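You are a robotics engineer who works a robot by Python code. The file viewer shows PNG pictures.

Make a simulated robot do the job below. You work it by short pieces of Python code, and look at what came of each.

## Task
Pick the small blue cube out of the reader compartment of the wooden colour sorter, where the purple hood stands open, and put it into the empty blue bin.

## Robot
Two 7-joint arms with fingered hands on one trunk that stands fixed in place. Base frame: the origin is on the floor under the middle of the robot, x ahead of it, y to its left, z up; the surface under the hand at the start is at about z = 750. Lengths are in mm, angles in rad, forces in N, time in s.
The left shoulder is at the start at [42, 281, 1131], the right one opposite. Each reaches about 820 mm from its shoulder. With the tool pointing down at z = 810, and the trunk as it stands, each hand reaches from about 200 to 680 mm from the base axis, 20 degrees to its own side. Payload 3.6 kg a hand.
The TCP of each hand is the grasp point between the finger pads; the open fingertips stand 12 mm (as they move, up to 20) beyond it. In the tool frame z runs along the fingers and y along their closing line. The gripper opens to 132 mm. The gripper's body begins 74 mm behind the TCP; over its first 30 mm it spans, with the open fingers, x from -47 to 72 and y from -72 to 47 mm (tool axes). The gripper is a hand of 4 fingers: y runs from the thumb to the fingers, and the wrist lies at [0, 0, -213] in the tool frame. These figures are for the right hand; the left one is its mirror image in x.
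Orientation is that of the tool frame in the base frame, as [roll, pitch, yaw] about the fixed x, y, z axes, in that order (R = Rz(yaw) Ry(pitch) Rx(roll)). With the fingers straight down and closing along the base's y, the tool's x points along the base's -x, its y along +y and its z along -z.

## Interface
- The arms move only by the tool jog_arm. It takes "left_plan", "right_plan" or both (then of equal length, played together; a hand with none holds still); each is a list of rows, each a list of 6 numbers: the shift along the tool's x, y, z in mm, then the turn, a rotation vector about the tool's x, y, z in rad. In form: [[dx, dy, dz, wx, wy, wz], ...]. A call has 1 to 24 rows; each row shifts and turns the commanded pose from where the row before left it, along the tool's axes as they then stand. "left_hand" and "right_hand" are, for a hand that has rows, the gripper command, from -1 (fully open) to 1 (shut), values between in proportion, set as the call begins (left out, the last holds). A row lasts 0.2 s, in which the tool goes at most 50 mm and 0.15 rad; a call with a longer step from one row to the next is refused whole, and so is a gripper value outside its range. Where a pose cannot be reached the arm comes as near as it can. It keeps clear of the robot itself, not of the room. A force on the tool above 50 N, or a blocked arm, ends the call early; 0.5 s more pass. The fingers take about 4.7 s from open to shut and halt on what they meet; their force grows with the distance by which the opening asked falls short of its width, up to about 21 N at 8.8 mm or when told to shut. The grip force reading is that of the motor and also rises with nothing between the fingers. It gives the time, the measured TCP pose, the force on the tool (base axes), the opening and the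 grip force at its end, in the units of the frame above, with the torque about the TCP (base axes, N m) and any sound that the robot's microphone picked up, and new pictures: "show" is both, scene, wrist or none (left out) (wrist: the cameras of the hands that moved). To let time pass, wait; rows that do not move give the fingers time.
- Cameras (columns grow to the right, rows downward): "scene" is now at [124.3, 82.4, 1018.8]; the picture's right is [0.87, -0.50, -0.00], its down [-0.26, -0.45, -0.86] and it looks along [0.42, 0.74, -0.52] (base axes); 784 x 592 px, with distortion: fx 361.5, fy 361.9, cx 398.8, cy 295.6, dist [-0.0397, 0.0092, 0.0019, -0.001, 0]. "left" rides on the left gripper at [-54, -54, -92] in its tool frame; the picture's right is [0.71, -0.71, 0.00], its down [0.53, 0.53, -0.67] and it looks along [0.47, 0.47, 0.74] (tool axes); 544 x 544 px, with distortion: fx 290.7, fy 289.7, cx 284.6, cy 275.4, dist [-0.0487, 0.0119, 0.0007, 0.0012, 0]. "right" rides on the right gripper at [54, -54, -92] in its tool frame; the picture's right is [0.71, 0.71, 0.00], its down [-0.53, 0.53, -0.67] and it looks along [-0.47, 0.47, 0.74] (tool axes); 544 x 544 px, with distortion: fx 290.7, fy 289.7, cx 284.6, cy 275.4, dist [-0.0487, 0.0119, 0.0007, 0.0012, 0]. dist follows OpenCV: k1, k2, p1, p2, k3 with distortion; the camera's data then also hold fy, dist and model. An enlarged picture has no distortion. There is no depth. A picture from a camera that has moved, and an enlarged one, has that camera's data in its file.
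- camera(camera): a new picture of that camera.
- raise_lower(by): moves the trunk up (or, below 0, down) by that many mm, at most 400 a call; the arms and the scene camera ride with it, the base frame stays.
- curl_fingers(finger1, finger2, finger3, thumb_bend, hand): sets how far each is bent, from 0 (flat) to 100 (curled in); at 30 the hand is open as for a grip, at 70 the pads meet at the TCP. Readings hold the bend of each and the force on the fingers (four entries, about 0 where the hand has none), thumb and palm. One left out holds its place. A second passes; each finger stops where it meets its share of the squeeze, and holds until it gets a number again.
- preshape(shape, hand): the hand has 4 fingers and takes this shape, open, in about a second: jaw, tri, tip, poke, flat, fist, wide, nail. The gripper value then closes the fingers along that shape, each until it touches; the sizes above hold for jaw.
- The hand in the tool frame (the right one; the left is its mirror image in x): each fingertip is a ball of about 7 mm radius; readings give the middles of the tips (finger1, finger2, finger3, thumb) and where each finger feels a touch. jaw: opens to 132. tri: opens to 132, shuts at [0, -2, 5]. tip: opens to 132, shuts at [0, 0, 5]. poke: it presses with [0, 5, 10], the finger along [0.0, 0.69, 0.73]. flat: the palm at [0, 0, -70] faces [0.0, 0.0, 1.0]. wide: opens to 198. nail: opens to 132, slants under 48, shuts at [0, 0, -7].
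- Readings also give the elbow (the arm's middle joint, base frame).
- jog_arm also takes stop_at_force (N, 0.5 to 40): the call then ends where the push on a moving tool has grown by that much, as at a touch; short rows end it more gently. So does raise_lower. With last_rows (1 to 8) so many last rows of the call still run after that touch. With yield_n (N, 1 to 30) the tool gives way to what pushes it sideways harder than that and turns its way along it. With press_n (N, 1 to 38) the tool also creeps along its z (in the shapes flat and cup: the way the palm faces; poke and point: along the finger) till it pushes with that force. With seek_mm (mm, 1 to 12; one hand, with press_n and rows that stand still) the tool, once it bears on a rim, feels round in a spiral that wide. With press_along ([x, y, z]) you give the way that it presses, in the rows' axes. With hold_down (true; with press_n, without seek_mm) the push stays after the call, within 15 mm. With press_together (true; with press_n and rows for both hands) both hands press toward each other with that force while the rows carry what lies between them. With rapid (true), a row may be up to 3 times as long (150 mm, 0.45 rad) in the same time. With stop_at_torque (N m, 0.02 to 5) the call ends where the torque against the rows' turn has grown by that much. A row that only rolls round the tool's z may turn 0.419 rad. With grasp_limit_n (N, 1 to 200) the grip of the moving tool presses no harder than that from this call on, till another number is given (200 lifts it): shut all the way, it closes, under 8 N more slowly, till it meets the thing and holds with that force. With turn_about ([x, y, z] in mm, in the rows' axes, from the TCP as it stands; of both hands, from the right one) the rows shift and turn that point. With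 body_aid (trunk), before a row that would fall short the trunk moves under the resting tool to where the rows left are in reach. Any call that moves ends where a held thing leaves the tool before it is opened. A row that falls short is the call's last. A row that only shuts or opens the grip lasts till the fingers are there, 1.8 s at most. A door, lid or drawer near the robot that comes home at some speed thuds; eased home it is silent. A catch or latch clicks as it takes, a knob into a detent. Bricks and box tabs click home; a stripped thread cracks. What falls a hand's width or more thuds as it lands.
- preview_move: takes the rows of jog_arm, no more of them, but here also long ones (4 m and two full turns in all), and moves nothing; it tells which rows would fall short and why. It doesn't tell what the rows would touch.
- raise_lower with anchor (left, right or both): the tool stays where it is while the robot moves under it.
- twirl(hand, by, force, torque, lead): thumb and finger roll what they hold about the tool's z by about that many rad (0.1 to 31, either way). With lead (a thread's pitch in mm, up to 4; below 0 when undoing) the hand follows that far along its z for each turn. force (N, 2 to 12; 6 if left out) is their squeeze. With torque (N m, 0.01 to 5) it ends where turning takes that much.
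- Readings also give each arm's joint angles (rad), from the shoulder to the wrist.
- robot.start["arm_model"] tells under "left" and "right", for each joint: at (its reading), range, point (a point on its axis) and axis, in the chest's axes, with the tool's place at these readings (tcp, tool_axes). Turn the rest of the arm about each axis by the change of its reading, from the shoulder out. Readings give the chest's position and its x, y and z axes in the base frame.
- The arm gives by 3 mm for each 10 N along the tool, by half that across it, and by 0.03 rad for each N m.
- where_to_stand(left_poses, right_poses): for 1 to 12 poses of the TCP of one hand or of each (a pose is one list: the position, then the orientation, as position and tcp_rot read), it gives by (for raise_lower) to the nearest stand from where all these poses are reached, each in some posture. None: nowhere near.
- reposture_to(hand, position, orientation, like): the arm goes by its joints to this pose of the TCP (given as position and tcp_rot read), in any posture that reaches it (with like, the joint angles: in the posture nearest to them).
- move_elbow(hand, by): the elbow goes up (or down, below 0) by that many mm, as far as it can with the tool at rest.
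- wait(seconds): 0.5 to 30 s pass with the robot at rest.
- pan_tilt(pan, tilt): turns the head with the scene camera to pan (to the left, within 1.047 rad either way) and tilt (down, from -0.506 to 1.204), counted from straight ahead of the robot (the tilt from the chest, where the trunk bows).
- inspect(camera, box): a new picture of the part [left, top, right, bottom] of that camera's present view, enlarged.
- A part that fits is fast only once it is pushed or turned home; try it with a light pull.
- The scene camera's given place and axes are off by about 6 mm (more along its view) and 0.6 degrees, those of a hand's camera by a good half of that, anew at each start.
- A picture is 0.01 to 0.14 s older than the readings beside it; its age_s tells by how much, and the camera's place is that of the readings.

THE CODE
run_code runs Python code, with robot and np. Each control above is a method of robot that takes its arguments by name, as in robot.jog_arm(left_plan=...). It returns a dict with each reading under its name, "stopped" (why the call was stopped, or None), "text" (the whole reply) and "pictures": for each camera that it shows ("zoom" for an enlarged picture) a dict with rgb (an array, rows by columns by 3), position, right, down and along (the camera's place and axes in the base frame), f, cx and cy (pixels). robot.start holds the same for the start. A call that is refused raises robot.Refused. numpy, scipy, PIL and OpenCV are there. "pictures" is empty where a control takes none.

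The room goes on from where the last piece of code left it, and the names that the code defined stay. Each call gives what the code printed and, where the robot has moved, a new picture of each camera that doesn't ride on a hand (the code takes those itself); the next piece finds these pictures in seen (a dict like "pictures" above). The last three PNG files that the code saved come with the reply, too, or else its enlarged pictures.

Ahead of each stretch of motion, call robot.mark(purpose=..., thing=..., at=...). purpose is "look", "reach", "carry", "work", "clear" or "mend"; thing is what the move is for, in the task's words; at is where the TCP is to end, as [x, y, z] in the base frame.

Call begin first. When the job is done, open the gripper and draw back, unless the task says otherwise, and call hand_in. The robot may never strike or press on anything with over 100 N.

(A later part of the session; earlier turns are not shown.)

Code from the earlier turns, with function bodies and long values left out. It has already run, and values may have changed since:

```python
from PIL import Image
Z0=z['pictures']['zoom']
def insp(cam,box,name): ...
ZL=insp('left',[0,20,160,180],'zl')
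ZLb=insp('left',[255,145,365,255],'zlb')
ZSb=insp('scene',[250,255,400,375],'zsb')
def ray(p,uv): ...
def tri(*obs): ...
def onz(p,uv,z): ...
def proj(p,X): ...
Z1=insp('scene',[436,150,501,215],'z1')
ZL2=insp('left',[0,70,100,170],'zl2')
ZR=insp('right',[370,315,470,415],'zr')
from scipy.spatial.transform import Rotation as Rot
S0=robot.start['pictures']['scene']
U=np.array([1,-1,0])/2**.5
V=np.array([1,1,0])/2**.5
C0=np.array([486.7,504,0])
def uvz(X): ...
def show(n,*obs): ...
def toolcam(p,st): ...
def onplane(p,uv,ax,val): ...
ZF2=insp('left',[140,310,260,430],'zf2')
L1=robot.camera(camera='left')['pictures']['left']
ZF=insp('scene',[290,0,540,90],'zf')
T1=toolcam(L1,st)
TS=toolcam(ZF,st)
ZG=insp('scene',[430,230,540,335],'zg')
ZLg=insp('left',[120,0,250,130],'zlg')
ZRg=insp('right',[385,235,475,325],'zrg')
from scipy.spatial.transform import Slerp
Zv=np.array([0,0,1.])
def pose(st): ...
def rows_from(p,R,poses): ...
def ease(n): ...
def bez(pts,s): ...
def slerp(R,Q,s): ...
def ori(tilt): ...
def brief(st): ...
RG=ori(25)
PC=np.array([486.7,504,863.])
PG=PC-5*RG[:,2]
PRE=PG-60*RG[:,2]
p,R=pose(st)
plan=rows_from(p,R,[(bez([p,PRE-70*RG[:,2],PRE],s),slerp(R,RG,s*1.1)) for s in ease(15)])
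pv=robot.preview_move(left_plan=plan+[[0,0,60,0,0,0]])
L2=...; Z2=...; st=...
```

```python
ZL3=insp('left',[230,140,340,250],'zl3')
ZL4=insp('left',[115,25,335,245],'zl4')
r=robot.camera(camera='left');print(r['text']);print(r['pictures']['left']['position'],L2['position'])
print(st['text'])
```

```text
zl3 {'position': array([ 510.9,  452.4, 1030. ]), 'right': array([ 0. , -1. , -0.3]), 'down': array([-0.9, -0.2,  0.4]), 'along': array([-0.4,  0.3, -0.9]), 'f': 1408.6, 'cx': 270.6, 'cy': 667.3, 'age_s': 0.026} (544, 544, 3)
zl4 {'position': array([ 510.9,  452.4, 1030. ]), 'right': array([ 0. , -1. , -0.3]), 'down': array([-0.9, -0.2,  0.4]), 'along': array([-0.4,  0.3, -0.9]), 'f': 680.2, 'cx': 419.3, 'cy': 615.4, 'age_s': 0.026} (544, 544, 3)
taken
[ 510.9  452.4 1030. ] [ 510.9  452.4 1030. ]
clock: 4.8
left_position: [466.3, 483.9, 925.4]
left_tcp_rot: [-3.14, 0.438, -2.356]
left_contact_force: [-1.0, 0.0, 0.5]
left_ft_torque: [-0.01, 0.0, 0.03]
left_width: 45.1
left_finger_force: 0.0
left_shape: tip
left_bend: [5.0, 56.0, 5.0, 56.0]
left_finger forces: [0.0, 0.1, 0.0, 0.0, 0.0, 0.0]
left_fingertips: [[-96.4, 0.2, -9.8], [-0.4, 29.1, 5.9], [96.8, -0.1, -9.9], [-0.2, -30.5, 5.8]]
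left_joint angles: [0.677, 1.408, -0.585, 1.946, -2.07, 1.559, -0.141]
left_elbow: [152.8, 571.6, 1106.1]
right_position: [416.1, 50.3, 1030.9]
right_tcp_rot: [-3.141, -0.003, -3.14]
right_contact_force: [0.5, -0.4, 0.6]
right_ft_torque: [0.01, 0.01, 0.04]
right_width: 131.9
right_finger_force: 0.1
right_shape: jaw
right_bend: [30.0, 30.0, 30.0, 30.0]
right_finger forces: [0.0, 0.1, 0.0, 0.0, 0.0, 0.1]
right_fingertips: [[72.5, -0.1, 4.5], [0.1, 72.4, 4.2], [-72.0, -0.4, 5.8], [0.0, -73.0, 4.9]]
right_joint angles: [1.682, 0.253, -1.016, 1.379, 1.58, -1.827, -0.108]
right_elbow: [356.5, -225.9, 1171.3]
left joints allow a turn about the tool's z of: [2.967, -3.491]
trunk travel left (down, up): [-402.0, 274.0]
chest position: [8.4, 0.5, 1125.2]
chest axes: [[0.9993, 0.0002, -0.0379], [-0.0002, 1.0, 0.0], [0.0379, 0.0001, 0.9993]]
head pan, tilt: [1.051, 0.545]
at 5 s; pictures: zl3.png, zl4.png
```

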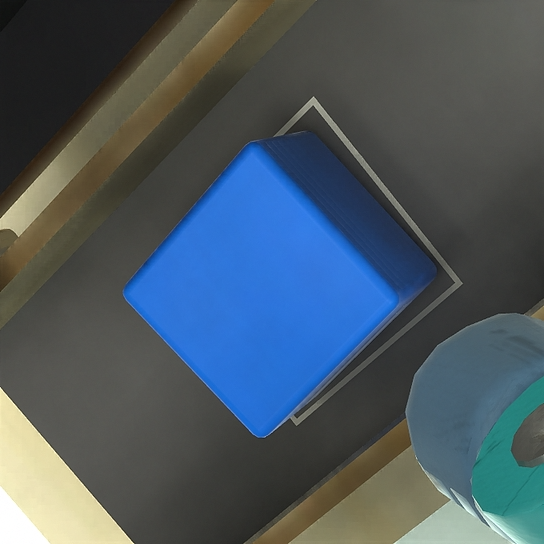

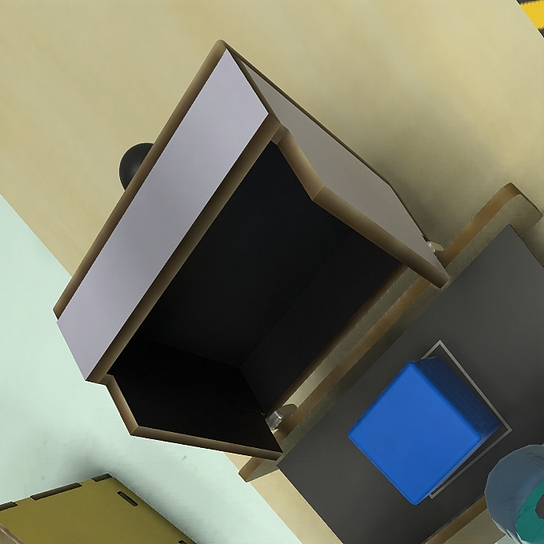

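```python
H={}
H['fl']=show('hood front L',(Z1,(265,59)),(ZL4,(86,380)))
H['fr']=show('hood front R',(Z1,(623,74)),(ZL4,(270,113)))
H['kl']=show('kink L',(Z1,(255,70)),(ZL4,(132,435)))
H['kr']=show('kink R',(Z1,(620,86)),(ZL4,(324,187)))
H['bl']=show('cheek bottom L',(Z1,(226,326)),(ZL4,(277,461)))
H['br']=show('cheek bottom R',(Z1,(586,348)),(ZL4,(450,279)))
H['back']=show('hood back R',(ZR,(286,524)),(ZL4,(220,40)))
for z in (906,909,912,915): print(z,uvz(onz(ZL4,(220,40),z)),uvz(onz(ZL4,(53,310),z)))
for z in (885,890,895,900): print('knob',z,uvz(onz(ZL4,(140,168),z)))
print('cube')
show('FR',(ZL2,(118,144)),(ZL3,(399,300)));show('FL',(ZL2,(217,316)),(ZL3,(258,440)));show('BL',(ZL2,(83,328)),(ZL3,(121,293)))
show('FR',(Z1,(468,402)),(ZL3,(399,300)));show('FL',(Z1,(318,395)),(ZL3,(258,440)));show('BL',(Z1,(326,356)),(ZL3,(121,293)));show('BR',(Z1,(470,363)),(ZL3,(252,140)))
show('marker BR',(ZL2,(53,108)),(ZL3,(314,96)))
for z in (870,872,874):
    c=np.array([onz(ZL3,q,z) for q in [(399,300),(258,440),(121,293),(252,140)]])
    print(z,c.mean(0),[uvz(x)[:2] for x in c],np.linalg.norm(c-np.roll(c,1,0),axis=1))
TS=toolcam(Z2,st)
print('f2',[onplane(TS,q,0,8) for q in [(246,276),(268,331)]],onplane(TS,(297,353),0,0),'th',[onplane(TS,q,0,8) for q in [(491,281),(449,332)]],onplane(TS,(431,358),0,0))
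T2=toolcam(L2,st);print('tips in hand cam',proj(T2,[-0.4,29.1,5.9]),proj(T2,[-0.2,-30.5,5.8]),proj(T2,[-96.4,0.2,-9.8]))
print('f1',[ (onplane(T2,(26,134),1,-o),onplane(T2,(60,234),1,-o)) for o in (7,9)])
```

```text
hood front L [495.5 555.7 914.8] [-30.3  42.8 914.8] [0.8, 0.8]
hood front R [538.3 513.  914.9] [ 30.1  42.8 914.9] [1.4, 1.4]
kink L [485.9 546.  915.3] [-30.3  29.2 915.3] [0.8, 0.8]
kink R [528.6 503.6 915.4] [ 29.9  29.3 915.4] [1.6, 1.6]
cheek bottom L [475.  535.5 875.7] [-30.6  14.  875.7] [1.2, 1.2]
cheek bottom R [518.  492.9 875.7] [ 30.   14.3 875.7] [1.8, 1.8]
hood back R [549.1 523.4 912.3] [ 30.5  57.9 912.3] [1.7, 1.7]
906 [ 27.7  61.1 906. ] [-32.5  61.2 906. ]
909 [ 28.4  59.1 909. ] [-30.4  59.3 909. ]
912 [ 29.   57.2 912. ] [-28.3  57.3 912. ]
915 [ 29.6  55.2 915. ] [-26.3  55.4 915. ]
knob 885 [ -6.3  74.9 885. ]
knob 890 [ -4.2  71.7 890. ]
knob 895 [ -2.1  68.4 895. ]
knob 900 [ -0.1  65.2 900. ]
cube
FR [484.9 484.7 877.4] [ 12.3 -14.9 877.4] [0.4, 0.4]
FL [467.4 500.1 877.7] [-10.9 -16.4 877.7] [0.6, 0.6]
BL [482.4 517.6 877.4] [-12.7   6.5 877.4] [0.7, 0.7]
FR [485.5 484.1 873.2] [ 13.2 -14.9 873.2] [1.5, 1.5]
FL [467.4 500.  873.1] [-10.8 -16.5 873.1] [1.3, 1.3]
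BL [482.9 517.5 873.5] [-12.2   6.9 873.5] [1.2, 1.2]
BR [501.  501.9 873.5] [ 11.6   8.6 873.5] [1.5, 1.5]
marker BR [503.9 501.8 854.9] [ 13.7  10.6 854.9] [0.3, 0.3]
870 [482.6 503.  870. ] [array([ 10.7, -14.8]), array([-13.5, -16.4]), array([-15.1,   7.6]), array([9. , 9.4])] [24.2 24.3 24.  24.2]
872 [483.  502.4 872. ] [array([ 11.3, -14.8]), array([-12.7, -16.4]), array([-14.2,   7.2]), array([9.6, 9. ])] [23.9 24.  23.7 23.9]
874 [483.3 501.8 874. ] [array([ 11.8, -14.9]), array([-11.8, -16.5]), array([-13.4,   6.9]), array([10.2,  8.6])] [23.6 23.7 23.4 23.6]
f2 [array([  8. ,  54.1, -35.4]), array([ 8. , 45.2, -8.9])] [ 0.  33.5  7.6] th [array([  8. , -48.5, -36.9]), array([  8. , -34.2, -12.5])] [  0.  -27.5   6.7]
tips in hand cam [238.2 290.1] [339.9 210.3] [-7.  71.8]
f1 [(array([-77.6,  -7. , -31.5]), array([-61. ,  -7. , -49.3])), (array([-76.5,  -9. , -34. ]), array([-60.7,  -9. , -51.1]))]
at 5 s; pictures: none, as the robot has not moved
```

```python
from PIL import ImageDraw
def tipsw(st):
    p,R=pose(st);return [p+R@np.array(t) for t in st['left_fingertips']]
def draw_tips(z,st,name):
    im=Image.fromarray(z['rgb']);d=ImageDraw.Draw(im)
    for X in tipsw(st):
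        u=proj(z,X);r=7*z['f']/((X-z['position'])@z['along'])
        if r>0:d.ellipse([u[0]-r,u[1]-r,u[0]+r,u[1]+r],outline=(255,0,0));d.ellipse([u[0]-1,u[1]-1,u[0]+1,u[1]+1],fill=(255,0,0))
    im.save(name)
st2=st
ZT=robot.inspect(camera='left',box=[190,180,370,360])['pictures']['zoom'];draw_tips(ZT,st,'zt.png')
ZS=robot.inspect(camera='scene',box=[415,125,525,210])['pictures']['zoom'];draw_tips(ZS,st,'zs.png')
ZL5=insp('left',[400,200,544,360],'zl5')
```

```text
zl5 {'position': array([ 510.9,  452.4, 1030. ]), 'right': array([ 0. , -1. , -0.3]), 'down': array([-0.9, -0.2,  0.4]), 'along': array([-0.4,  0.3, -0.9]), 'f': 953.2, 'cx': -357.7, 'cy': 256.9, 'age_s': 0.026} (544, 544, 3)
at 5 s; pictures: zt.png, zs.png, zl5.png
```

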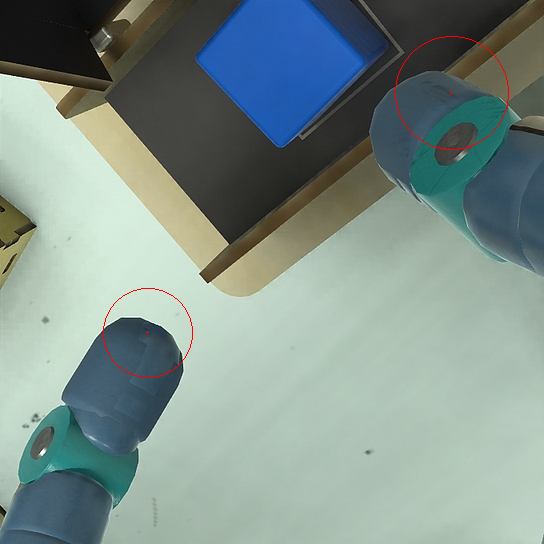

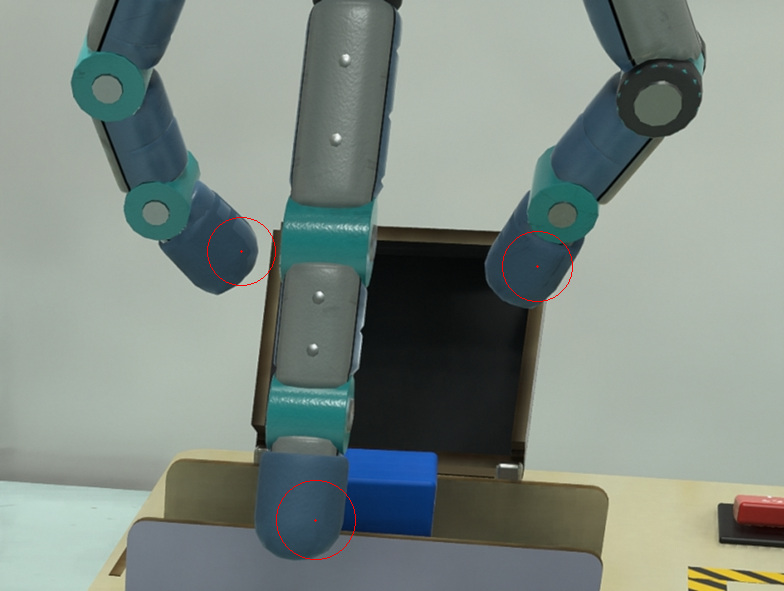

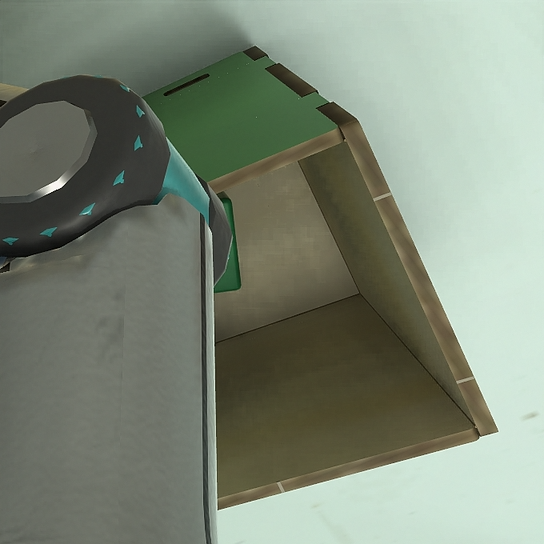

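```python
from scipy.optimize import least_squares
st1={'left_position':[314.5,367.2,1039.7],'left_tcp_rot':[-3.141,-0.003,3.14],'left_fingertips':[[-94.7,0.3,-7.8],[-0.3,73.1,4.9],[94.7,-0.3,-8.3],[-0.3,-73.5,5.1]]}
def adj(p,x):
    A=np.column_stack([p['right'],p['down'],p['along']]);q=dict(p)
    q['position']=p['position']+A@x[:3];B=A@Rot.from_rotvec(x[3:6]).as_matrix()
    q['right'],q['down'],q['along']=B.T;return q
s,l,r_=0,1,2
F={
'binB':[(s,ZSb,(420,283)),(l,ZLb,(451,253))],'binC':[(s,ZSb,(116,208)),(l,ZLb,(369,505))],
'binD':[(s,ZSb,(328,63)),(l,ZLb,(97,470))],'binA':[(s,ZSb,(594,122)),(l,ZLb,(141,208))],
'binB0':[(s,ZSb,(449,566)),(l,ZLb,(408,129))],'binA0':[(s,ZSb,(609,379)),(l,ZLb,(139,88))],
'wallBR':[(s,Z0,(502,455)),(l,ZL,(178,49)),(r_,ZR,(220,140))],
'cFR':[(s,Z1,(468,402)),(l,ZL2,(118,144)),(l,ZL3,(399,300))],'cFL':[(s,Z1,(318,395)),(l,ZL2,(217,316)),(l,ZL3,(258,440))],
'cBL':[(s,Z1,(326,356)),(l,ZL2,(83,328)),(l,ZL3,(121,293))],'cBR':[(s,Z1,(470,363)),(l,ZL3,(252,140))],
'mark':[(l,ZL2,(53,108)),(l,ZL3,(314,96)),(r_,ZR,(319,278))],
'hFL':[(s,Z1,(265,59)),(l,ZL4,(86,380))],'hFR':[(s,Z1,(623,74)),(l,ZL4,(270,113))],
'kL':[(s,Z1,(255,70)),(l,ZL4,(132,435))],'kR':[(s,Z1,(620,86)),(l,ZL4,(324,187))],
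'chL':[(s,Z1,(226,326)),(l,ZL4,(277,461)),(l,ZL2,(96,450))],'chR':[(s,Z1,(586,348)),(l,ZL4,(450,279))],
'hBR':[(r_,ZR,(286,524)),(l,ZL4,(220,40))],
'gBL':[(s,ZG,(275,83)),(l,ZLg,(115,375))],'gFL':[(s,ZG,(184,208)),(l,ZLg,(440,431)),(l,ZL5,(498,432))],
'gBR':[(s,ZG,(590,133)),(r_,ZRg,(135,470))],'gFR':[(s,ZG,(535,277)),(r_,ZRg,(277,257)),(l,ZL5,(356,120))],
'gFR0':[(s,ZG,(484,569)),(r_,ZRg,(166,71)),(l,ZL5,(256,46))],
'floorBL':[(l,ZL2,(222,486)),(l,ZL4,(278,466))],
}
t0,t1,t2=tipsw(robot.start),tipsw(st1),tipsw(st2)
K=[(l,ZT,(138,361),t2[1]),(l,ZT,(428,128),t2[3]),(s,ZS,(222,255),t2[1]),(s,ZS,(522,270),t2[3]),(s,ZS,(298,518),t2[2]),
(s,ZF,(58,136),t1[2]),(s,ZF,(288,229),t1[1]),(s,ZF,(612,202),t1[3]),(s,ZF,(693,170),t1[0]),(l,ZF2,(217,128),t0[1])]
def res1(p,uv,X):
    o,d=ray(p,uv);return np.cross(X-o,d)
def solve():
    def res(x):
        c=x.reshape(3,6);out=[]
        for k,ob in F.items():
            o2=[(adj(p,c[i]),uv) for i,p,uv in ob];X,_=tri(*o2)
            for p,uv in o2:out+=list(res1(p,uv,X)/0.6)
        for i,p,uv,X in K:out+=list(res1(adj(p,c[i]),uv,X)/1.0)
        out+=list(c[0,:3]/4)+list(c[0,3:]/0.007)+list(c[1:,:3].ravel()/2.5)+list(c[1:,3:].ravel()/0.004)
        return np.array(out)
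    so=least_squares(res,np.zeros(18),x_scale=np.tile([1,1,1,.003,.003,.003],3));return so.x.reshape(3,6),so.cost
CAL,cost=solve();print(cost,CAL[:,:3],np.degrees(CAL[:,3:]))
G={k:show(k,*[(adj(p,CAL[i]),uv) for i,p,uv in ob]) for k,ob in F.items()}
print([round(float(np.linalg.norm(res1(adj(p,CAL[i]),uv,X))),1) for i,p,uv,X in K])
```

```text
4259.402488458945 [[ 3.1 -0.5  7.5]
 [ 8.5  8.3 13.8]
 [ 5.6 14.5 43.7]] [[ 0.7 -0.6  1.4]
 [ 1.5 -3.   2.9]
 [-1.9 -0.2 -4.1]]
binB [213.  377.1 827.5] [-103.8 -283.3  827.5] [2.9, 2.9]
binC [171.3 440.  824.8] [-177.8 -268.3  824.8] [0.9, 0.9]
binD [231.7 477.2 827.5] [-161.3 -199.3  827.5] [1.7, 1.7]
binA [271.1 415.4 828.7] [ -89.8 -215.1  828.7] [1.2, 1.2]
binB0 [211.6 377.5 753.5] [-105.1 -284.   753.5] [1.5, 1.5]
binA0 [271.3 416.6 755.5] [ -90.5 -214.2  755.5] [0.2, 0.2]
wallBR [502.8 443.2 826.9] [ 54.4 -31.6 826.9] [4.5, 5.0, 6.7]
cFR [480.3 477.3 878.4] [ 14.4 -23.4 878.4] [1.0, 4.4, 5.2]
cFL [464.4 493.5 878.4] [ -8.3 -23.2 878.4] [0.8, 4.0, 3.9]
cBL [479.2 508.6 879.4] [ -8.6  -2.  879.4] [1.4, 4.3, 3.3]
cBR [493.7 494.8 878.9] [ 11.5  -1.6 878.9] [2.3, 2.3]
mark [502.1 492.5 855.8] [ 19.    2.7 855.8] [3.6, 7.9, 4.8]
hFL [490.4 543.6 919. ] [-25.4  30.7 919. ] [1.1, 1.1]
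hFR [526.7 499.9 919.5] [ 31.1  25.4 919.5] [1.8, 1.8]
kL [481.5 535.1 919.5] [-25.7  18.3 919.5] [0.8, 0.8]
kR [517.8 492.  919.8] [ 30.5  13.5 919.8] [2.4, 2.4]
chL [472.8 526.3 881.7] [-25.6   6.  881.7] [2.1, 2.3, 4.1]
chR [508.7 485.2 881. ] [ 28.9   2.3 881. ] [3.1, 3.1]
hBR [540.3 512.2 912.2] [ 32.1  43.7 912.2] [3.3, 3.3]
gBL [422.6 428.9 830.8] [  7.8 -98.4 830.8] [0.1, 0.1]
gFL [374.5 374.4 834.4] [  12.3 -171.   834.4] [15.4, 19.7, 34.7]
gBR [486.4 390.3 817.8] [ 80.2 -80.6 817.8] [1.1, 1.1]
gFR [442.2 368.8 796.3] [  64.1 -127.   796.3] [7.5, 9.4, 5.6]
gFR0 [444.8 371.2 715.2] [  64.3 -123.5  715.2] [5.0, 5.6, 3.3]
floorBL [467.2 536.3 862. ] [-36.7   9.1 862. ] [3.3, 3.3]
[7.6, 13.2, 3.1, 2.0, 3.9, 4.5, 3.0, 2.1, 1.0, 3.5]
at 5 s; pictures: none, as the robot has not moved
```

```python
print(onz(ZL5,(498,432),823),onz(ZL5,(356,120),823),onz(ZL5,(256,46),749))
F['gFL']=F['gFL'][:2];F['gFR']=F['gFR'][:2]+[(l,ZL5,(498,432))];F['gFR0']=F['gFR0'][:2];F['gBR']=F['gBR'][:2]+[(l,ZL5,(356,120))]
CAL,cost=solve();print(cost,CAL[:,:3],np.degrees(CAL[:,3:]))
G={k:show(k,*[(adj(p,CAL[i]),uv) for i,p,uv in ob]) for k,ob in F.items()}
print([round(float(np.linalg.norm(res1(adj(p,CAL[i]),uv,X))),1) for i,p,uv,X in K])
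```

```text
[407.6 330.7 823. ] [466.9 374.2 823. ] [467.2 373.6 749. ]
14.641456613258073 [[ 2.6  1.1 -0.7]
 [ 2.5 -3.8 -5.4]
 [-2.   0.3  4.1]] [[ 0.1  0.   0.1]
 [-0.   0.1  0.1]
 [ 0.  -0.2 -0. ]]
binB [212.2 363.2 825.5] [ -94.5 -293.7  825.5] [0.1, 0.1]
binC [167.6 423.6 824.3] [-168.8 -282.5  824.3] [0.2, 0.2]
binD [227.7 467.  824.4] [-157.  -209.3  824.4] [0.1, 0.1]
binA [270.9 407.1 824.5] [ -84.1 -221.1  824.5] [0.2, 0.2]
binB0 [211.5 363.3 751.7] [ -95.1 -294.1  751.7] [0.2, 0.2]
binA0 [271.3 407.5 751.1] [ -84.1 -220.5  751.1] [0.2, 0.2]
wallBR [506.  445.6 822.7] [ 55.  -27.6 822.7] [0.1, 0.1, 0.2]
cFR [489.7 482.3 872.6] [ 17.5 -13.2 872.6] [0.1, 0.2, 0.2]
cFL [471.6 498.4 872.6] [ -6.8 -14.6 872.6] [0.2, 0.3, 0.2]
cBL [487.2 516.3 872.7] [ -8.4   9.  872.7] [0.2, 0.2, 0.1]
cBR [505.6 500.5 872.8] [ 15.8  10.9 872.8] [0.1, 0.1]
mark [509.5 500.3 848.6] [ 18.7  13.5 848.6] [0.3, 0.1, 0.2]
hFL [500.4 556.  914.1] [-27.1  46.4 914.1] [0.1, 0.1]
hFR [543.8 512.3 914.4] [ 34.5  46.3 914.4] [0.1, 0.1]
kL [490.5 546.  914.7] [-27.   32.4 914.7] [0.0, 0.0]
kR [533.9 502.7 914.9] [ 34.3  32.4 914.9] [0.1, 0.1]
chL [479.4 534.9 875.1] [-27.   16.7 875.1] [0.2, 0.1, 0.2]
chR [522.9 491.4 875.2] [ 34.5  16.7 875.2] [0.2, 0.2]
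hBR [555.7 524.2 908. ] [ 34.5  63.1 908. ] [0.2, 0.2]
gBL [429.4 430.8 824.9] [ 11.2 -92.3 824.9] [0.5, 0.5]
gFL [369.  386.2 825.5] [   0.1 -166.6  825.5] [0.5, 0.5]
gBR [472.7 370.5 825.7] [  84.5 -104.3  825.7] [0.3, 0.3, 0.2]
gFR [412.1 326.6 824.9] [  72.7 -178.2  824.9] [0.2, 0.5, 0.4]
gFR0 [412.8 326.1 751.8] [  73.6 -178.1  751.8] [0.5, 0.5]
floorBL [471.6 548.8 849.1] [-42.4  21.  849.1] [0.1, 0.1]
[1.1, 0.7, 1.2, 0.5, 0.5, 1.1, 0.4, 0.3, 1.1, 0.6]
at 5 s; pictures: none, as the robot has not moved
```

```python
T2=toolcam(adj(L2,CAL[1]),st2);TS=toolcam(adj(ZS,CAL[0]),st2);TT=toolcam(adj(ZT,CAL[1]),st2)
print('f1',[ (onplane(T2,(26,134),1,-o),onplane(T2,(60,234),1,-o-.5)) for o in (7,8,9)])
print('f2',onplane(TS,(106,89),0,8),onplane(TS,(155,213),0,8),'th',onplane(TS,(657,102),0,8),onplane(TS,(562,215),0,8))
print('f1 inner edge',[onplane(T2,q,1,0) for q in [(46,110),(76,205),(108,270),(135,330),(162,395)]])
ZL4c=adj(ZL4,CAL[1])
o,d=ray(ZL4c,(143,170));t=((C0+3.7*U-o)@U)/(d@U);KN=o+t*d;print('knob',uvz(KN))
CT=np.mean([G[k] for k in('cFR','cFL','cBL','cBR')],0);print(CT)
def seg(a,b,n=30):return np.linspace(a,b,n)
hBL=G['hBR']-61.5*U
hood=np.vstack([seg(hBL,G['hBR'],60),seg(G['hFL'],G['hFR'],60),seg(G['kL'],G['hFL']),seg(G['kR'],G['hFR']),seg(G['kL'],G['chL']),seg(G['kR'],G['chR'])])
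green=np.vstack([seg(G['gBL'],G['gFL'],70),seg(G['gBL'],G['gBR'],70)])
def dmin(A,B):return np.min(np.linalg.norm(A[:,None]-B[None],axis=2))
f1=np.vstack([seg([-96.5,0,-10],[-84,0,-23]),seg([-84,0,-23],[-65,0,-43]),seg([-65,0,-43],[-36,0,-75])])
for tilt in (22,25,28,30):
  for zc in (862,864,866):
    for dv in (0,-2):
        Q=Rot.from_euler('z',np.radians(3.8)).as_matrix()@ori(tilt)
        P=np.array([CT[0],CT[1],zc])+dv*V-5.5*Q[:,2]
        A=P+f1@Q.T;B=P+(f1*[-1,1,1])@Q.T
        print(tilt,zc,dv,'hood %.1f knob %.1f green %.1f'%(dmin(A,hood)-8,dmin(A,KN[None])-14,dmin(B,green)-7.5))
```

```text
f1 [(array([-83.7,  -7. , -24.7]), array([-64.8,  -7.5, -45.5])), (array([-83.2,  -8. , -25.9]), array([-64.7,  -8.5, -46.4])), (array([-82.7,  -9. , -27.2]), array([-64.5,  -9.5, -47.3]))]
f2 [  8.   51.  -35.1] [ 8.  42.3 -8.5] th [  8.  -51.6 -36.2] [  8.  -37.2 -12. ]
f1 inner edge [array([-91. ,   0. ,  -1.6]), array([-68.2,   0. , -28.2]), array([-53.9,   0. , -41.2]), array([-42.5,   0. , -52.6]), array([-32.,   0., -64.])]
knob [  3.7  71.  894.8]
[488.5 499.4 872.7]
22 862 0 hood 3.6 knob 7.0 green 7.8
22 862 -2 hood 2.8 knob 6.2 green 7.8
22 864 0 hood 5.5 knob 8.8 green 9.8
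22 864 -2 hood 4.6 knob 8.0 green 9.8
22 866 0 hood 7.3 knob 10.6 green 11.8
22 866 -2 hood 6.5 knob 9.8 green 11.8
25 862 0 hood 5.9 knob 9.8 green 2.9
25 862 -2 hood 5.1 knob 9.2 green 2.9
25 864 0 hood 7.7 knob 11.7 green 4.9
25 864 -2 hood 7.0 knob 11.1 green 4.9
25 866 0 hood 9.6 knob 13.5 green 6.9
25 866 -2 hood 8.9 knob 13.0 green 6.9
28 862 0 hood 7.7 knob 13.0 green -2.0
28 862 -2 hood 7.0 knob 12.7 green -2.0
28 864 0 hood 9.6 knob 14.9 green 0.0
28 864 -2 hood 8.9 knob 14.7 green -0.0
28 866 0 hood 11.4 knob 16.9 green 2.0
28 866 -2 hood 10.8 knob 16.6 green 2.0
30 862 0 hood 8.7 knob 15.3 green -5.1
30 862 -2 hood 8.2 knob 15.2 green -5.2
30 864 0 hood 10.6 knob 17.3 green -3.2
30 864 -2 hood 10.1 knob 17.2 green -3.2
30 866 0 hood 12.6 knob 19.3 green -1.2
30 866 -2 hood 12.0 knob 19.2 green -1.2
at 5 s; pictures: none, as the robot has not moved
```

```python
RG=Rot.from_euler('z',np.radians(3.8)).as_matrix()@ori(23.5)
PC=np.array([CT[0],CT[1],864.]);PG=PC-5.8*RG[:,2]
p,R=pose(st)
print(robot.preview_move(left_plan=[[0,0,0,0,0,0]])['text']);print(np.array(tipsw(st)))
plan=rows_from(p,R,[(bez([p,PG-30*RG[:,2],PG],s_),slerp(R,RG,s_*1.5)) for s_ in ease(8)])
print(robot.preview_move(left_plan=plan)['text']);print(np.array([PG+RG@np.array(t) for t in st['left_fingertips']]),PG)
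```

```text
every row is in reach
left fingertips at the last pose, as now bent (base frame): [[525.0, 543.0, 974.0], [448.0, 506.0, 919.0], [402.0, 419.0, 892.0], [490.0, 465.0, 919.0]]
[[524.9 542.9 975.2]
 [447.8 506.5 920.2]
 [401.4 418.9 893.3]
 [489.7 464.2 920.3]]
every row is in reach
left fingertips at the last pose, as now bent (base frame): [[543.0, 561.0, 915.0], [467.0, 519.0, 863.0], [427.0, 429.0, 839.0], [512.0, 480.0, 862.0]]
[[542.5 561.4 916.7]
 [466.9 518.9 864.1]
 [426.  427.8 839.8]
 [511.6 479.4 864.1]] [487.  497.6 869.3]
at 5 s; pictures: scene
```

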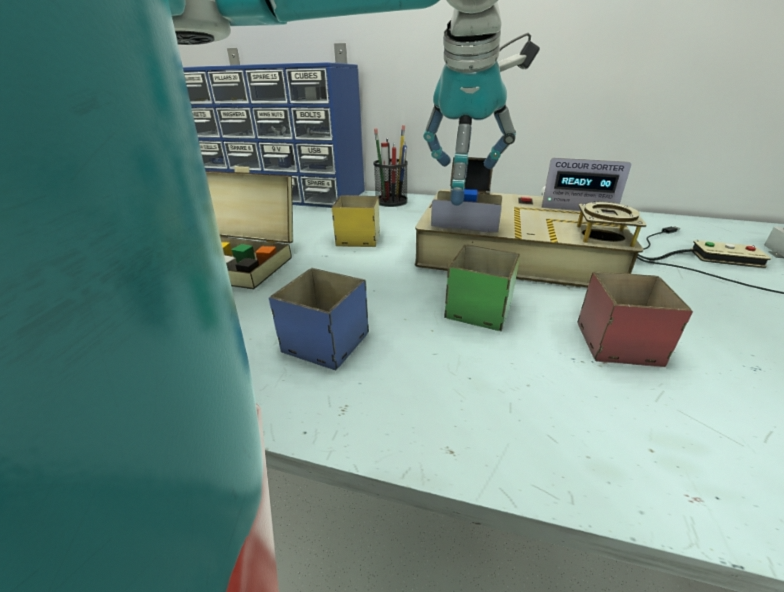

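```python
p,R=pose(st);p=p+0.7*R[:,2]
plan=rows_from(p,R,[(bez([p,PG-30*RG[:,2],PG],s_),slerp(R,RG,s_*1.5)) for s_ in np.arange(1,13)/12])
robot.mark(purpose='reach',thing='small blue cube',at=[float(x) for x in PG])
st=robot.jog_arm(left_plan=plan,stop_at_force=5,show='wrist');brief(st);print(PG,np.array(tipsw(st)))
L3=st['pictures']['left'];Image.fromarray(L3['rgb']).save('l3.png')
Z3=insp('scene',[400,120,540,270],'z3')
```

```text
stopped None
clock 7.6
left_position [486.7, 498.8, 870.1]
left_tcp_rot [-3.141, 0.406, -2.284]
left_contact_force [-1.8, 0.1, -1.4]
left_width 45.1
left_finger_force 0.0
left_bend [5.0, 56.0, 5.0, 56.0]
left_finger forces [0.0, 0.0, 0.1, 0.0, 0.0, 0.0]
left_fingertips [[-96.4, 0.2, -9.8], [-0.4, 29.1, 5.9], [96.8, -0.1, -9.9], [-0.2, -30.5, 5.8]]
left_joint angles [0.667, 1.299, -0.653, 1.777, -2.15, 1.496, -0.145]
left_elbow [170.9, 559.9, 1076.1]
left joints allow a turn about the tool's z of [2.967, -3.665]
[487.  497.6 869.3] [[542.  563.  917.2]
 [466.5 519.9 864.8]
 [426.  428.5 841. ]
 [511.4 480.7 864.9]]
z3 {'position': array([ 124.4,   82.4, 1019.1]), 'right': array([ 0.9, -0.5, -0. ]), 'down': array([-0.3, -0.4, -0.9]), 'along': array([ 0.4,  0.7, -0.5]), 'f': 1395.9, 'cx': 112.0, 'cy': 690.0, 'age_s': 0.038} (591, 784, 3)
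at 8 s; pictures: scene, l3.png, z3.png
```

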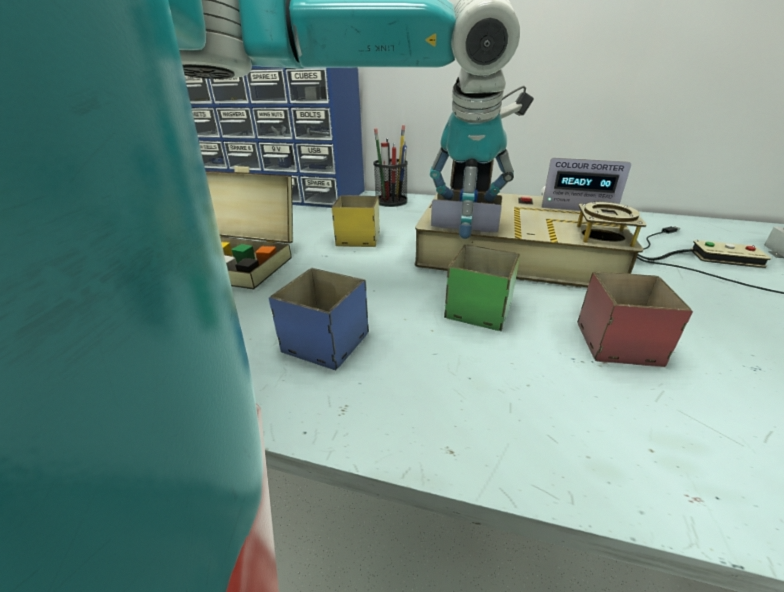

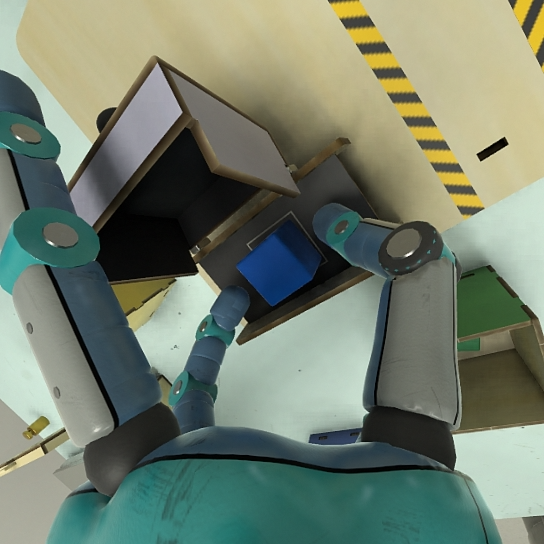

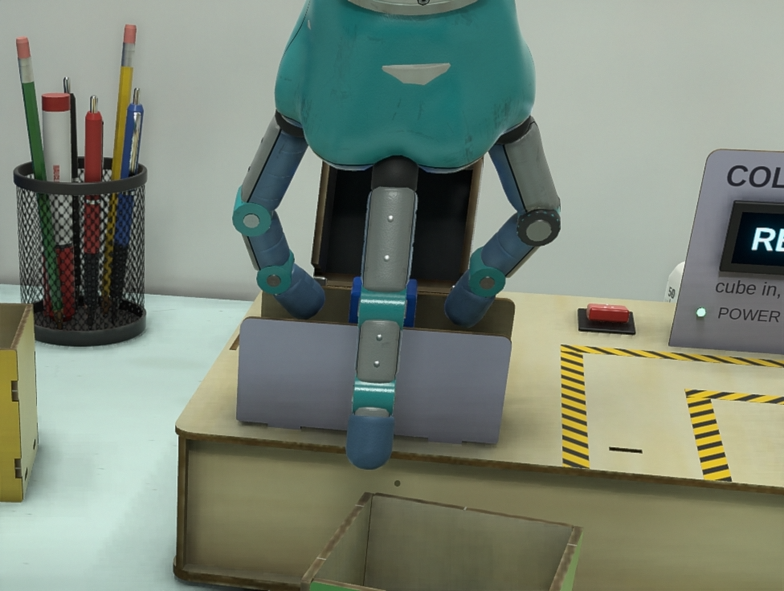

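```python
st3=st
st=robot.jog_arm(left_plan=[[0,0,0,0,0,0]],left_hand=1,grasp_limit_n=8,show='wrist');brief(st);print(np.array(tipsw(st)))
L4=st['pictures']['left'];Image.fromarray(L4['rgb']).save('l4.png')
Z4=insp('scene',[415,130,525,240],'z4')
```

```text
stopped None
clock 9.3
left_position [486.0, 497.1, 869.6]
left_tcp_rot [-3.141, 0.406, -2.284]
left_contact_force [-0.5, 0.1, -0.7]
left_width 21.7
left_finger_force 7.8
left_bend [14.0, 63.0, 14.0, 64.0]
left_finger forces [0.1, 7.3, 0.0, 0.0, 7.3, 0.1]
left_fingertips [[-88.5, -0.3, -3.5], [0.3, 18.0, 4.5], [88.1, -0.1, -3.3], [0.2, -15.4, 5.5]]
left_joint angles [0.665, 1.299, -0.653, 1.78, -2.152, 1.496, -0.143]
left_elbow [170.9, 559.9, 1076.1]
left_mean force [0.19, -0.02, -0.16]
left_touch [None, [-0.4, 13.3, 4.9], None, [0.3, -11.1, 4.9]]
right_mean force [-0.11, 0.03, -0.06]
left joints allow a turn about the tool's z of [2.967, -3.665]
[[538.5 557.3 907.8]
 [473.4 510.  865.3]
 [432.3 434.8 837.8]
 [498.9 488.5 864.5]]
z4 {'position': array([ 124.4,   82.4, 1019.1]), 'right': array([ 0.9, -0.5, -0. ]), 'down': array([-0.3, -0.4, -0.9]), 'along': array([ 0.4,  0.7, -0.5]), 'f': 1900.4, 'cx': 12.1, 'cy': 883.8, 'age_s': 0.045} (591, 784, 3)
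at 9 s; pictures: scene, l4.png, z4.png
```

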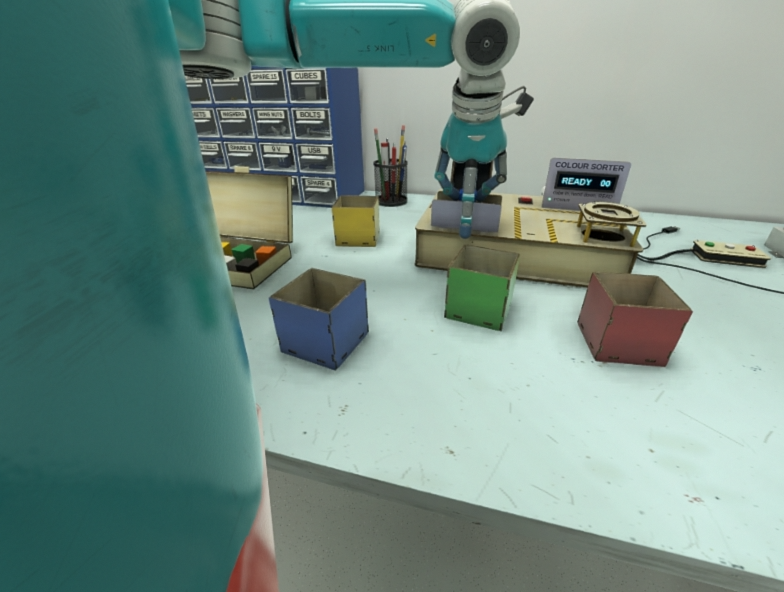

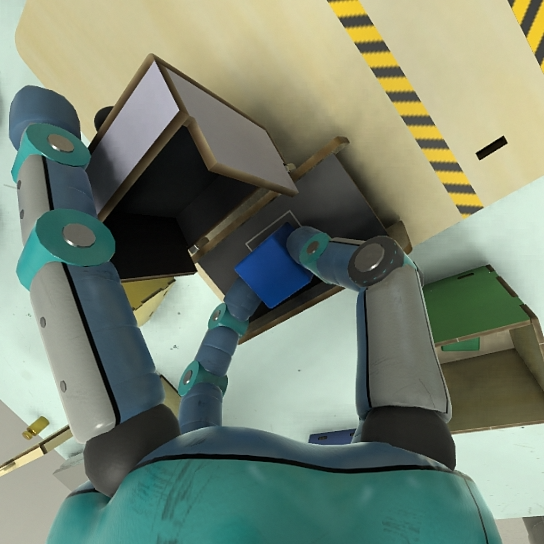

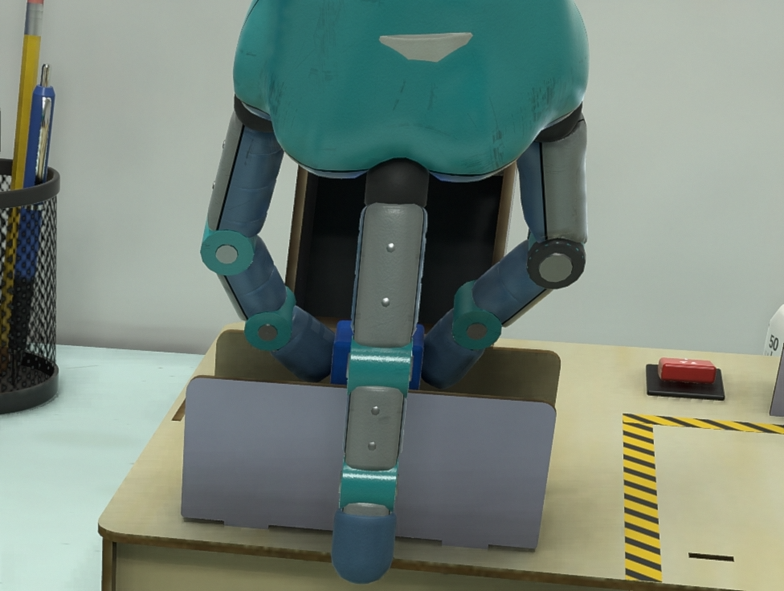

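```python
st4=st
TS=toolcam(adj(Z4,CAL[0]),st)
J={n:onplane(TS,q,0,8) for n,q in dict(f2m=(227,254),f2d=(268,332),thm=(556,266),thd=(477,332),f2m_o=(201,254),f2d_o=(245,332),thm_o=(585,266),thd_o=(501,332)).items()}
for k,v in J.items():print(k,v)
print('link outer',[onplane(TS,q,0,4) for q in [(222,282),(243,316)]],[onplane(TS,q,0,-4) for q in [(551,290),(505,326)]])
print('widths',[np.linalg.norm(onplane(TS,a,2,z)-onplane(TS,b,2,z)) for a,b,z in [((350,365),(412,367),-45),((349,425),(402,427),-35),((341,485),(397,487),-22)]])
print('hood corner now',uvz(onz(adj(L4,CAL[1]),(152,54),908)),'before',uvz(onz(adj(L3,CAL[1]),(156,56),908)))
BC=np.mean([G[k] for k in('binA','binB','binC','binD')],0);print('bin centre',BC)
Zb=adj(ZLb,CAL[1])
for z in (754,757,760,763):print(z,np.linalg.norm((onz(Zb,(335,368),z)-BC)[:2]))
Sc=adj(S0,CAL[0]);print('cube box',[onz(Sc,q,751) for q in [(253,288),(291,258)]])
def down(a):
    a=np.radians(a);y=np.array([np.cos(a),np.sin(a),0]);z=-Zv;return np.column_stack([np.cross(y,z),y,z])
def carry(a,zend=870):
    p,R=pose(st);RB=down(a);p1=p+[0,0,34];E=np.array([BC[0],BC[1],zend])
    ps=[(p+[0,0,h],R) for h in (4,12,22,34)]
    n=15;t=np.arange(1,n+1)/n;ss=0.35*t+0.65*t*t*(3-2*t)
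    ps+=[(bez([p1,p1+[0,0,70],E+[0,0,110],E],s_),slerp(R,RB,(s_-0.12)/0.8)) for s_ in ss]
    return p,R,ps
for a in (171.2,81.2):
    p,R,ps=carry(a);print(a,robot.preview_move(left_plan=rows_from(p,R,ps)+[[0,0,30,0,0,0],[0,0,28,0,0,0]])['text'])
    print(robot.where_to_stand(left_poses=[[BC[0],BC[1],812,*Rot.from_matrix(down(a)).as_euler('xyz')]])['text'])
```

```text
f2m [  8.   43.2 -35.1]
f2d [  8.   31.4 -10. ]
thm [  8.  -43.2 -35.7]
thd [  8.  -25.5 -13.4]
f2m_o [  8.   50.3 -34.7]
f2d_o [ 8.  37.8 -9.7]
thm_o [  8.  -50.5 -36. ]
thd_o [  8.  -31.9 -13.8]
link outer [array([  4. ,  44.9, -23. ]), array([  4. ,  38.9, -12. ])] [array([ -4. , -44.2, -19.2]), array([ -4. , -33.5,  -6.6])]
widths [np.float64(15.02495485356843), np.float64(12.908634406483834), np.float64(13.826039701127803)]
hood corner now [ 34.6  62.4 908. ] before [ 34.1  61.8 908. ]
bin centre [219.6 415.2 824.7]
754 51.089044287079204
757 49.34453091603673
760 47.60855096207863
763 45.88207303863386
cube box [array([168.6, 592.6, 751. ]), array([246.8, 668. , 751. ])]
171.2 every row is in reach
left fingertips at the last pose, as now bent (base frame): [[235.0, 504.0, 813.0], [203.0, 420.0, 805.0], [207.0, 330.0, 813.0], [236.0, 414.0, 805.0]]
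by: 0.0
81.2 every row is in reach
left fingertips at the last pose, as now bent (base frame): [[308.0, 403.0, 813.0], [223.0, 435.0, 805.0], [134.0, 431.0, 813.0], [218.0, 402.0, 805.0]]
by: 0.0
at 9 s; pictures: scene
```

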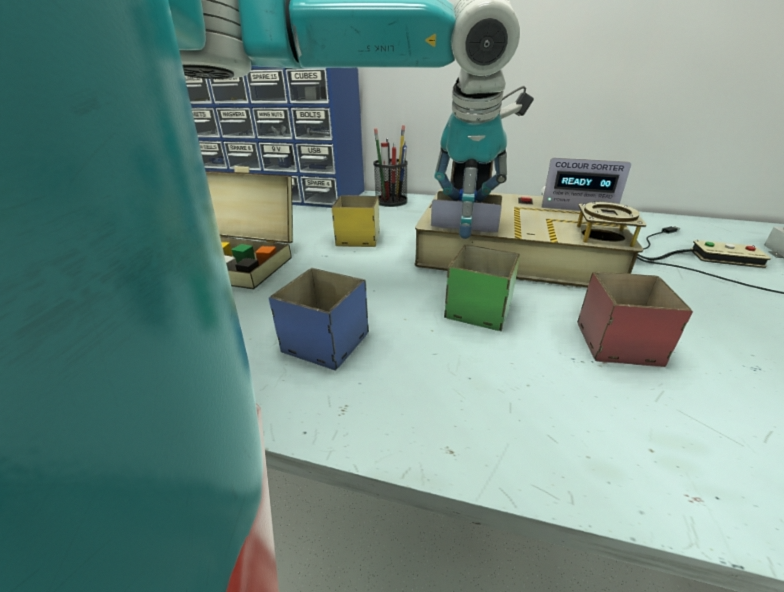

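```python
p,R,ps=carry(171.2,862)
f1=np.vstack([seg([-88.5,0,-3.5],[-79,0,-19]),seg([-79,0,-19],[-62,0,-42]),seg([-62,0,-42],[-36,0,-75])])
ok=True;h0=None
for P,Q in [(p,R)]+ps:
    A=P+f1@Q.T;B=P+(f1*[-1,1,1])@Q.T;h=dmin(A,hood)-7.5;g=dmin(np.vstack([A,B]),green)-7.5
    if h0 is None:h0=h
    ok&=h>=h0 and g>4
    print(P,'hood %.1f green %.1f'%(h,g))
if ok:
    robot.mark(purpose='carry',thing='small blue cube',at=[float(BC[0]),float(BC[1]),814])
    st=robot.jog_arm(left_plan=rows_from(p,R,ps),show='wrist');brief(st)
    L5=st['pictures']['left'];Image.fromarray(L5['rgb']).save('l5.png')
    Z5=insp('scene',[220,170,430,380],'z5')
```

```text
[486.  497.1 869.6] hood -1.2 green 6.3
[486.  497.1 873.6] hood 2.1 green 10.1
[486.  497.1 881.6] hood 8.6 green 17.9
[486.  497.1 891.6] hood 17.0 green 27.8
[486.  497.1 903.6] hood 28.1 green 39.7
[485.2 496.9 910. ] hood 34.0 green 46.1
[481.4 495.7 918.7] hood 41.3 green 54.7
[472.3 492.9 928.3] hood 46.4 green 65.1
[456.4 488.  937.6] hood 50.7 green 77.1
[433.4 480.9 945.2] hood 55.5 green 88.1
[404.  471.9 950. ] hood 69.4 green 96.9
[370.4 461.6 951.2] hood 94.4 green 107.5
[335.2 450.8 948.3] hood 125.9 green 122.8
[301.6 440.4 941.3] hood 158.8 green 139.8
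[272.2 431.4 930.5] hood 187.3 green 155.0
[249.2 424.3 916.8] hood 209.2 green 166.0
[233.3 419.5 901.3] hood 225.7 green 171.6
[224.2 416.7 885.8] hood 236.5 green 172.4
[220.4 415.5 872.1] hood 240.1 green 171.9
[219.6 415.2 862. ] hood 241.0 green 169.9
stopped None
clock 13.7
left_position [222.5, 415.5, 860.4]
left_tcp_rot [-3.139, 0.005, -1.726]
left_contact_force [0.4, -0.2, -0.5]
left_width 21.7
left_finger_force 8.4
left_bend [27.0, 63.0, 28.0, 64.0]
left_finger forces [0.1, 7.3, 0.0, 0.0, 7.3, 0.1]
left_fingertips [[-76.0, -0.3, 2.4], [0.3, 18.0, 4.5], [74.4, 0.5, 3.7], [0.2, -15.4, 5.5]]
left_joint angles [-0.272, 2.239, -0.29, 2.505, -1.639, 0.681, 0.733]
left_elbow [85.0, 536.1, 1301.8]
left_touch [None, [0.5, 14.1, 4.4], None, [0.0, -11.1, 4.7]]
left joints allow a turn about the tool's z of [3.665, -2.269]
z5 {'position': array([ 124.2,   82.2, 1018.6]), 'right': array([ 0.9, -0.5, -0. ]), 'down': array([-0.3, -0.4, -0.9]), 'along': array([ 0.4,  0.7, -0.5]), 'f': 1006.3, 'cx': 600.4, 'cy': 354.8, 'age_s': 0.027} (591, 784, 3)
at 14 s; pictures: scene, l5.png, z5.png
```

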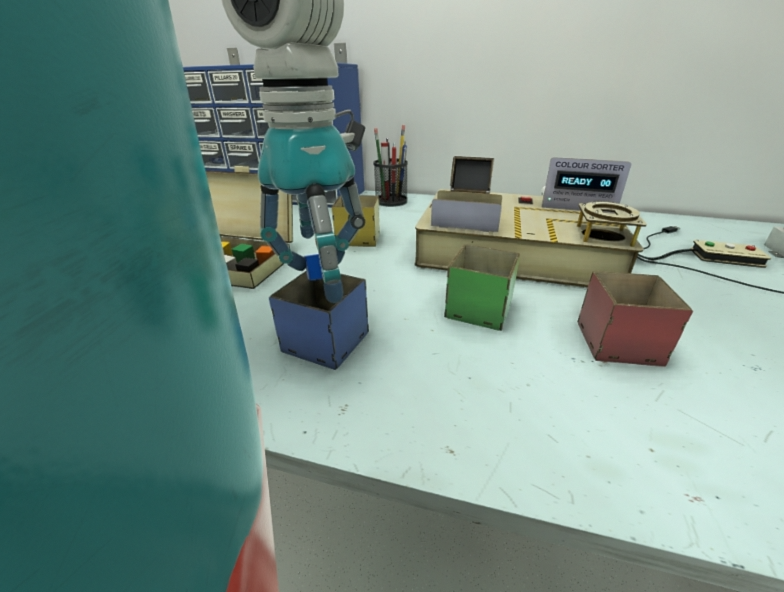

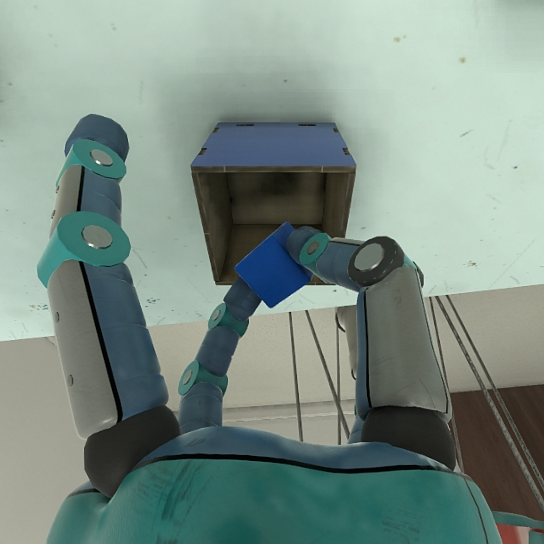

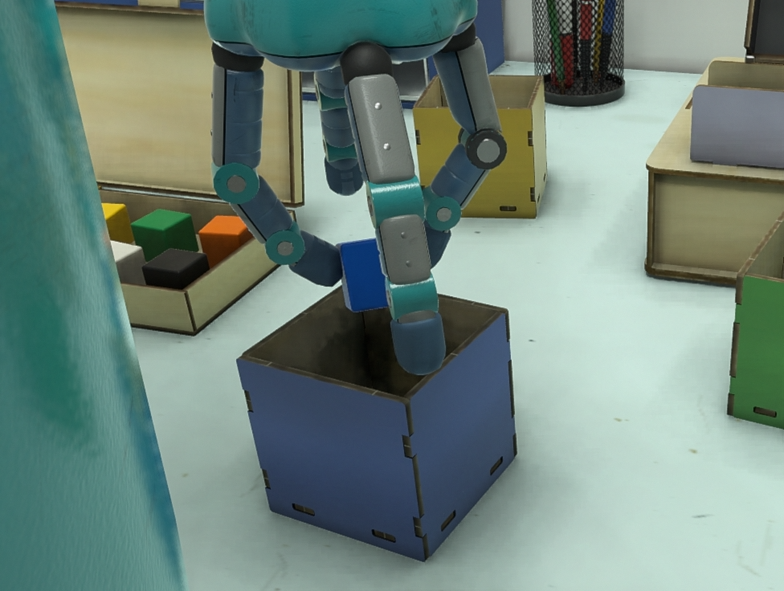

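```python
st=robot.wait(seconds=0.5);brief(st)
Z6=insp('scene',[436,150,501,215],'z6')
ZL6=insp('left',[175,110,375,310],'zl6')
Zc=adj(Z5,CAL[0]);Lc=adj(L5,CAL[1])
for k in('binA','binB','binC','binD'):print(k,proj(Zc,G[k]),proj(Lc,G[k]),proj(adj(ZL6,CAL[1]),G[k]))
for k in('hFL','hFR','kL','chL'):print(k,proj(adj(Z6,CAL[0]),G[k]))
print(robot.preview_move(left_plan=[[0,0,0,0,0,0]])['text']);print(np.array(tipsw(st)))
```

```text
stopped None
clock 14.2
left_position [222.4, 415.7, 860.4]
left_tcp_rot [-3.139, 0.005, -1.726]
left_contact_force [0.0, -0.3, 0.7]
left_width 21.7
left_finger_force 7.4
left_bend [27.0, 63.0, 28.0, 64.0]
left_finger forces [0.0, 7.3, 0.1, 0.1, 7.3, 0.0]
left_fingertips [[-76.0, -0.3, 2.4], [0.3, 18.0, 4.5], [74.4, 0.5, 3.7], [0.2, -15.4, 5.5]]
left_joint angles [-0.271, 2.239, -0.291, 2.505, -1.639, 0.681, 0.731]
left_elbow [85.0, 536.1, 1301.8]
left_mean force [0.16, -0.09, -0.43]
left_touch [None, [0.1, 13.2, 5.6], None, [0.1, -10.9, 4.4]]
right_mean force [0.17, 0.43, 0.04]
z6 {'position': array([ 124.2,   82.4, 1018.6]), 'right': array([ 0.9, -0.5, -0. ]), 'down': array([-0.3, -0.4, -0.9]), 'along': array([ 0.4,  0.7, -0.5]), 'f': 3212.9, 'cx': -233.9, 'cy': 1309.1, 'age_s': 0.039} (591, 784, 3)
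zl6 {'position': array([283.9, 462. , 951.6]), 'right': array([ 0.6, -0.8, -0. ]), 'down': array([-0.6, -0.4,  0.7]), 'along': array([-0.5, -0.4, -0.7]), 'f': 771.8, 'cx': 298.9, 'cy': 451.1, 'age_s': 0.035} (544, 544, 3)
binA [508.6 309.8] [360.2 166.3] [502.9 157.7]
binB [409.1 400.8] [342.1 285.8] [452.8 479.2]
binC [237.2 358.7] [219.3 285.4] [126. 478.]
binD [357.2 276.2] [195.4 166.2] [ 60.2 156.8]
hFL [264.6  58.2]
hFR [622.9  73.1]
kL [254.5  69.1]
chL [225. 324.]
every row is in reach
left fingertips at the last pose, as now bent (base frame): [[233.0, 492.0, 858.0], [203.0, 419.0, 855.0], [209.0, 343.0, 856.0], [236.0, 414.0, 855.0]]
[[234.5 490.8 858.4]
 [204.6 418.2 855.9]
 [210.4 342.3 856.3]
 [237.6 413.1 854.9]]
at 14 s; pictures: scene, z6.png, zl6.png
```

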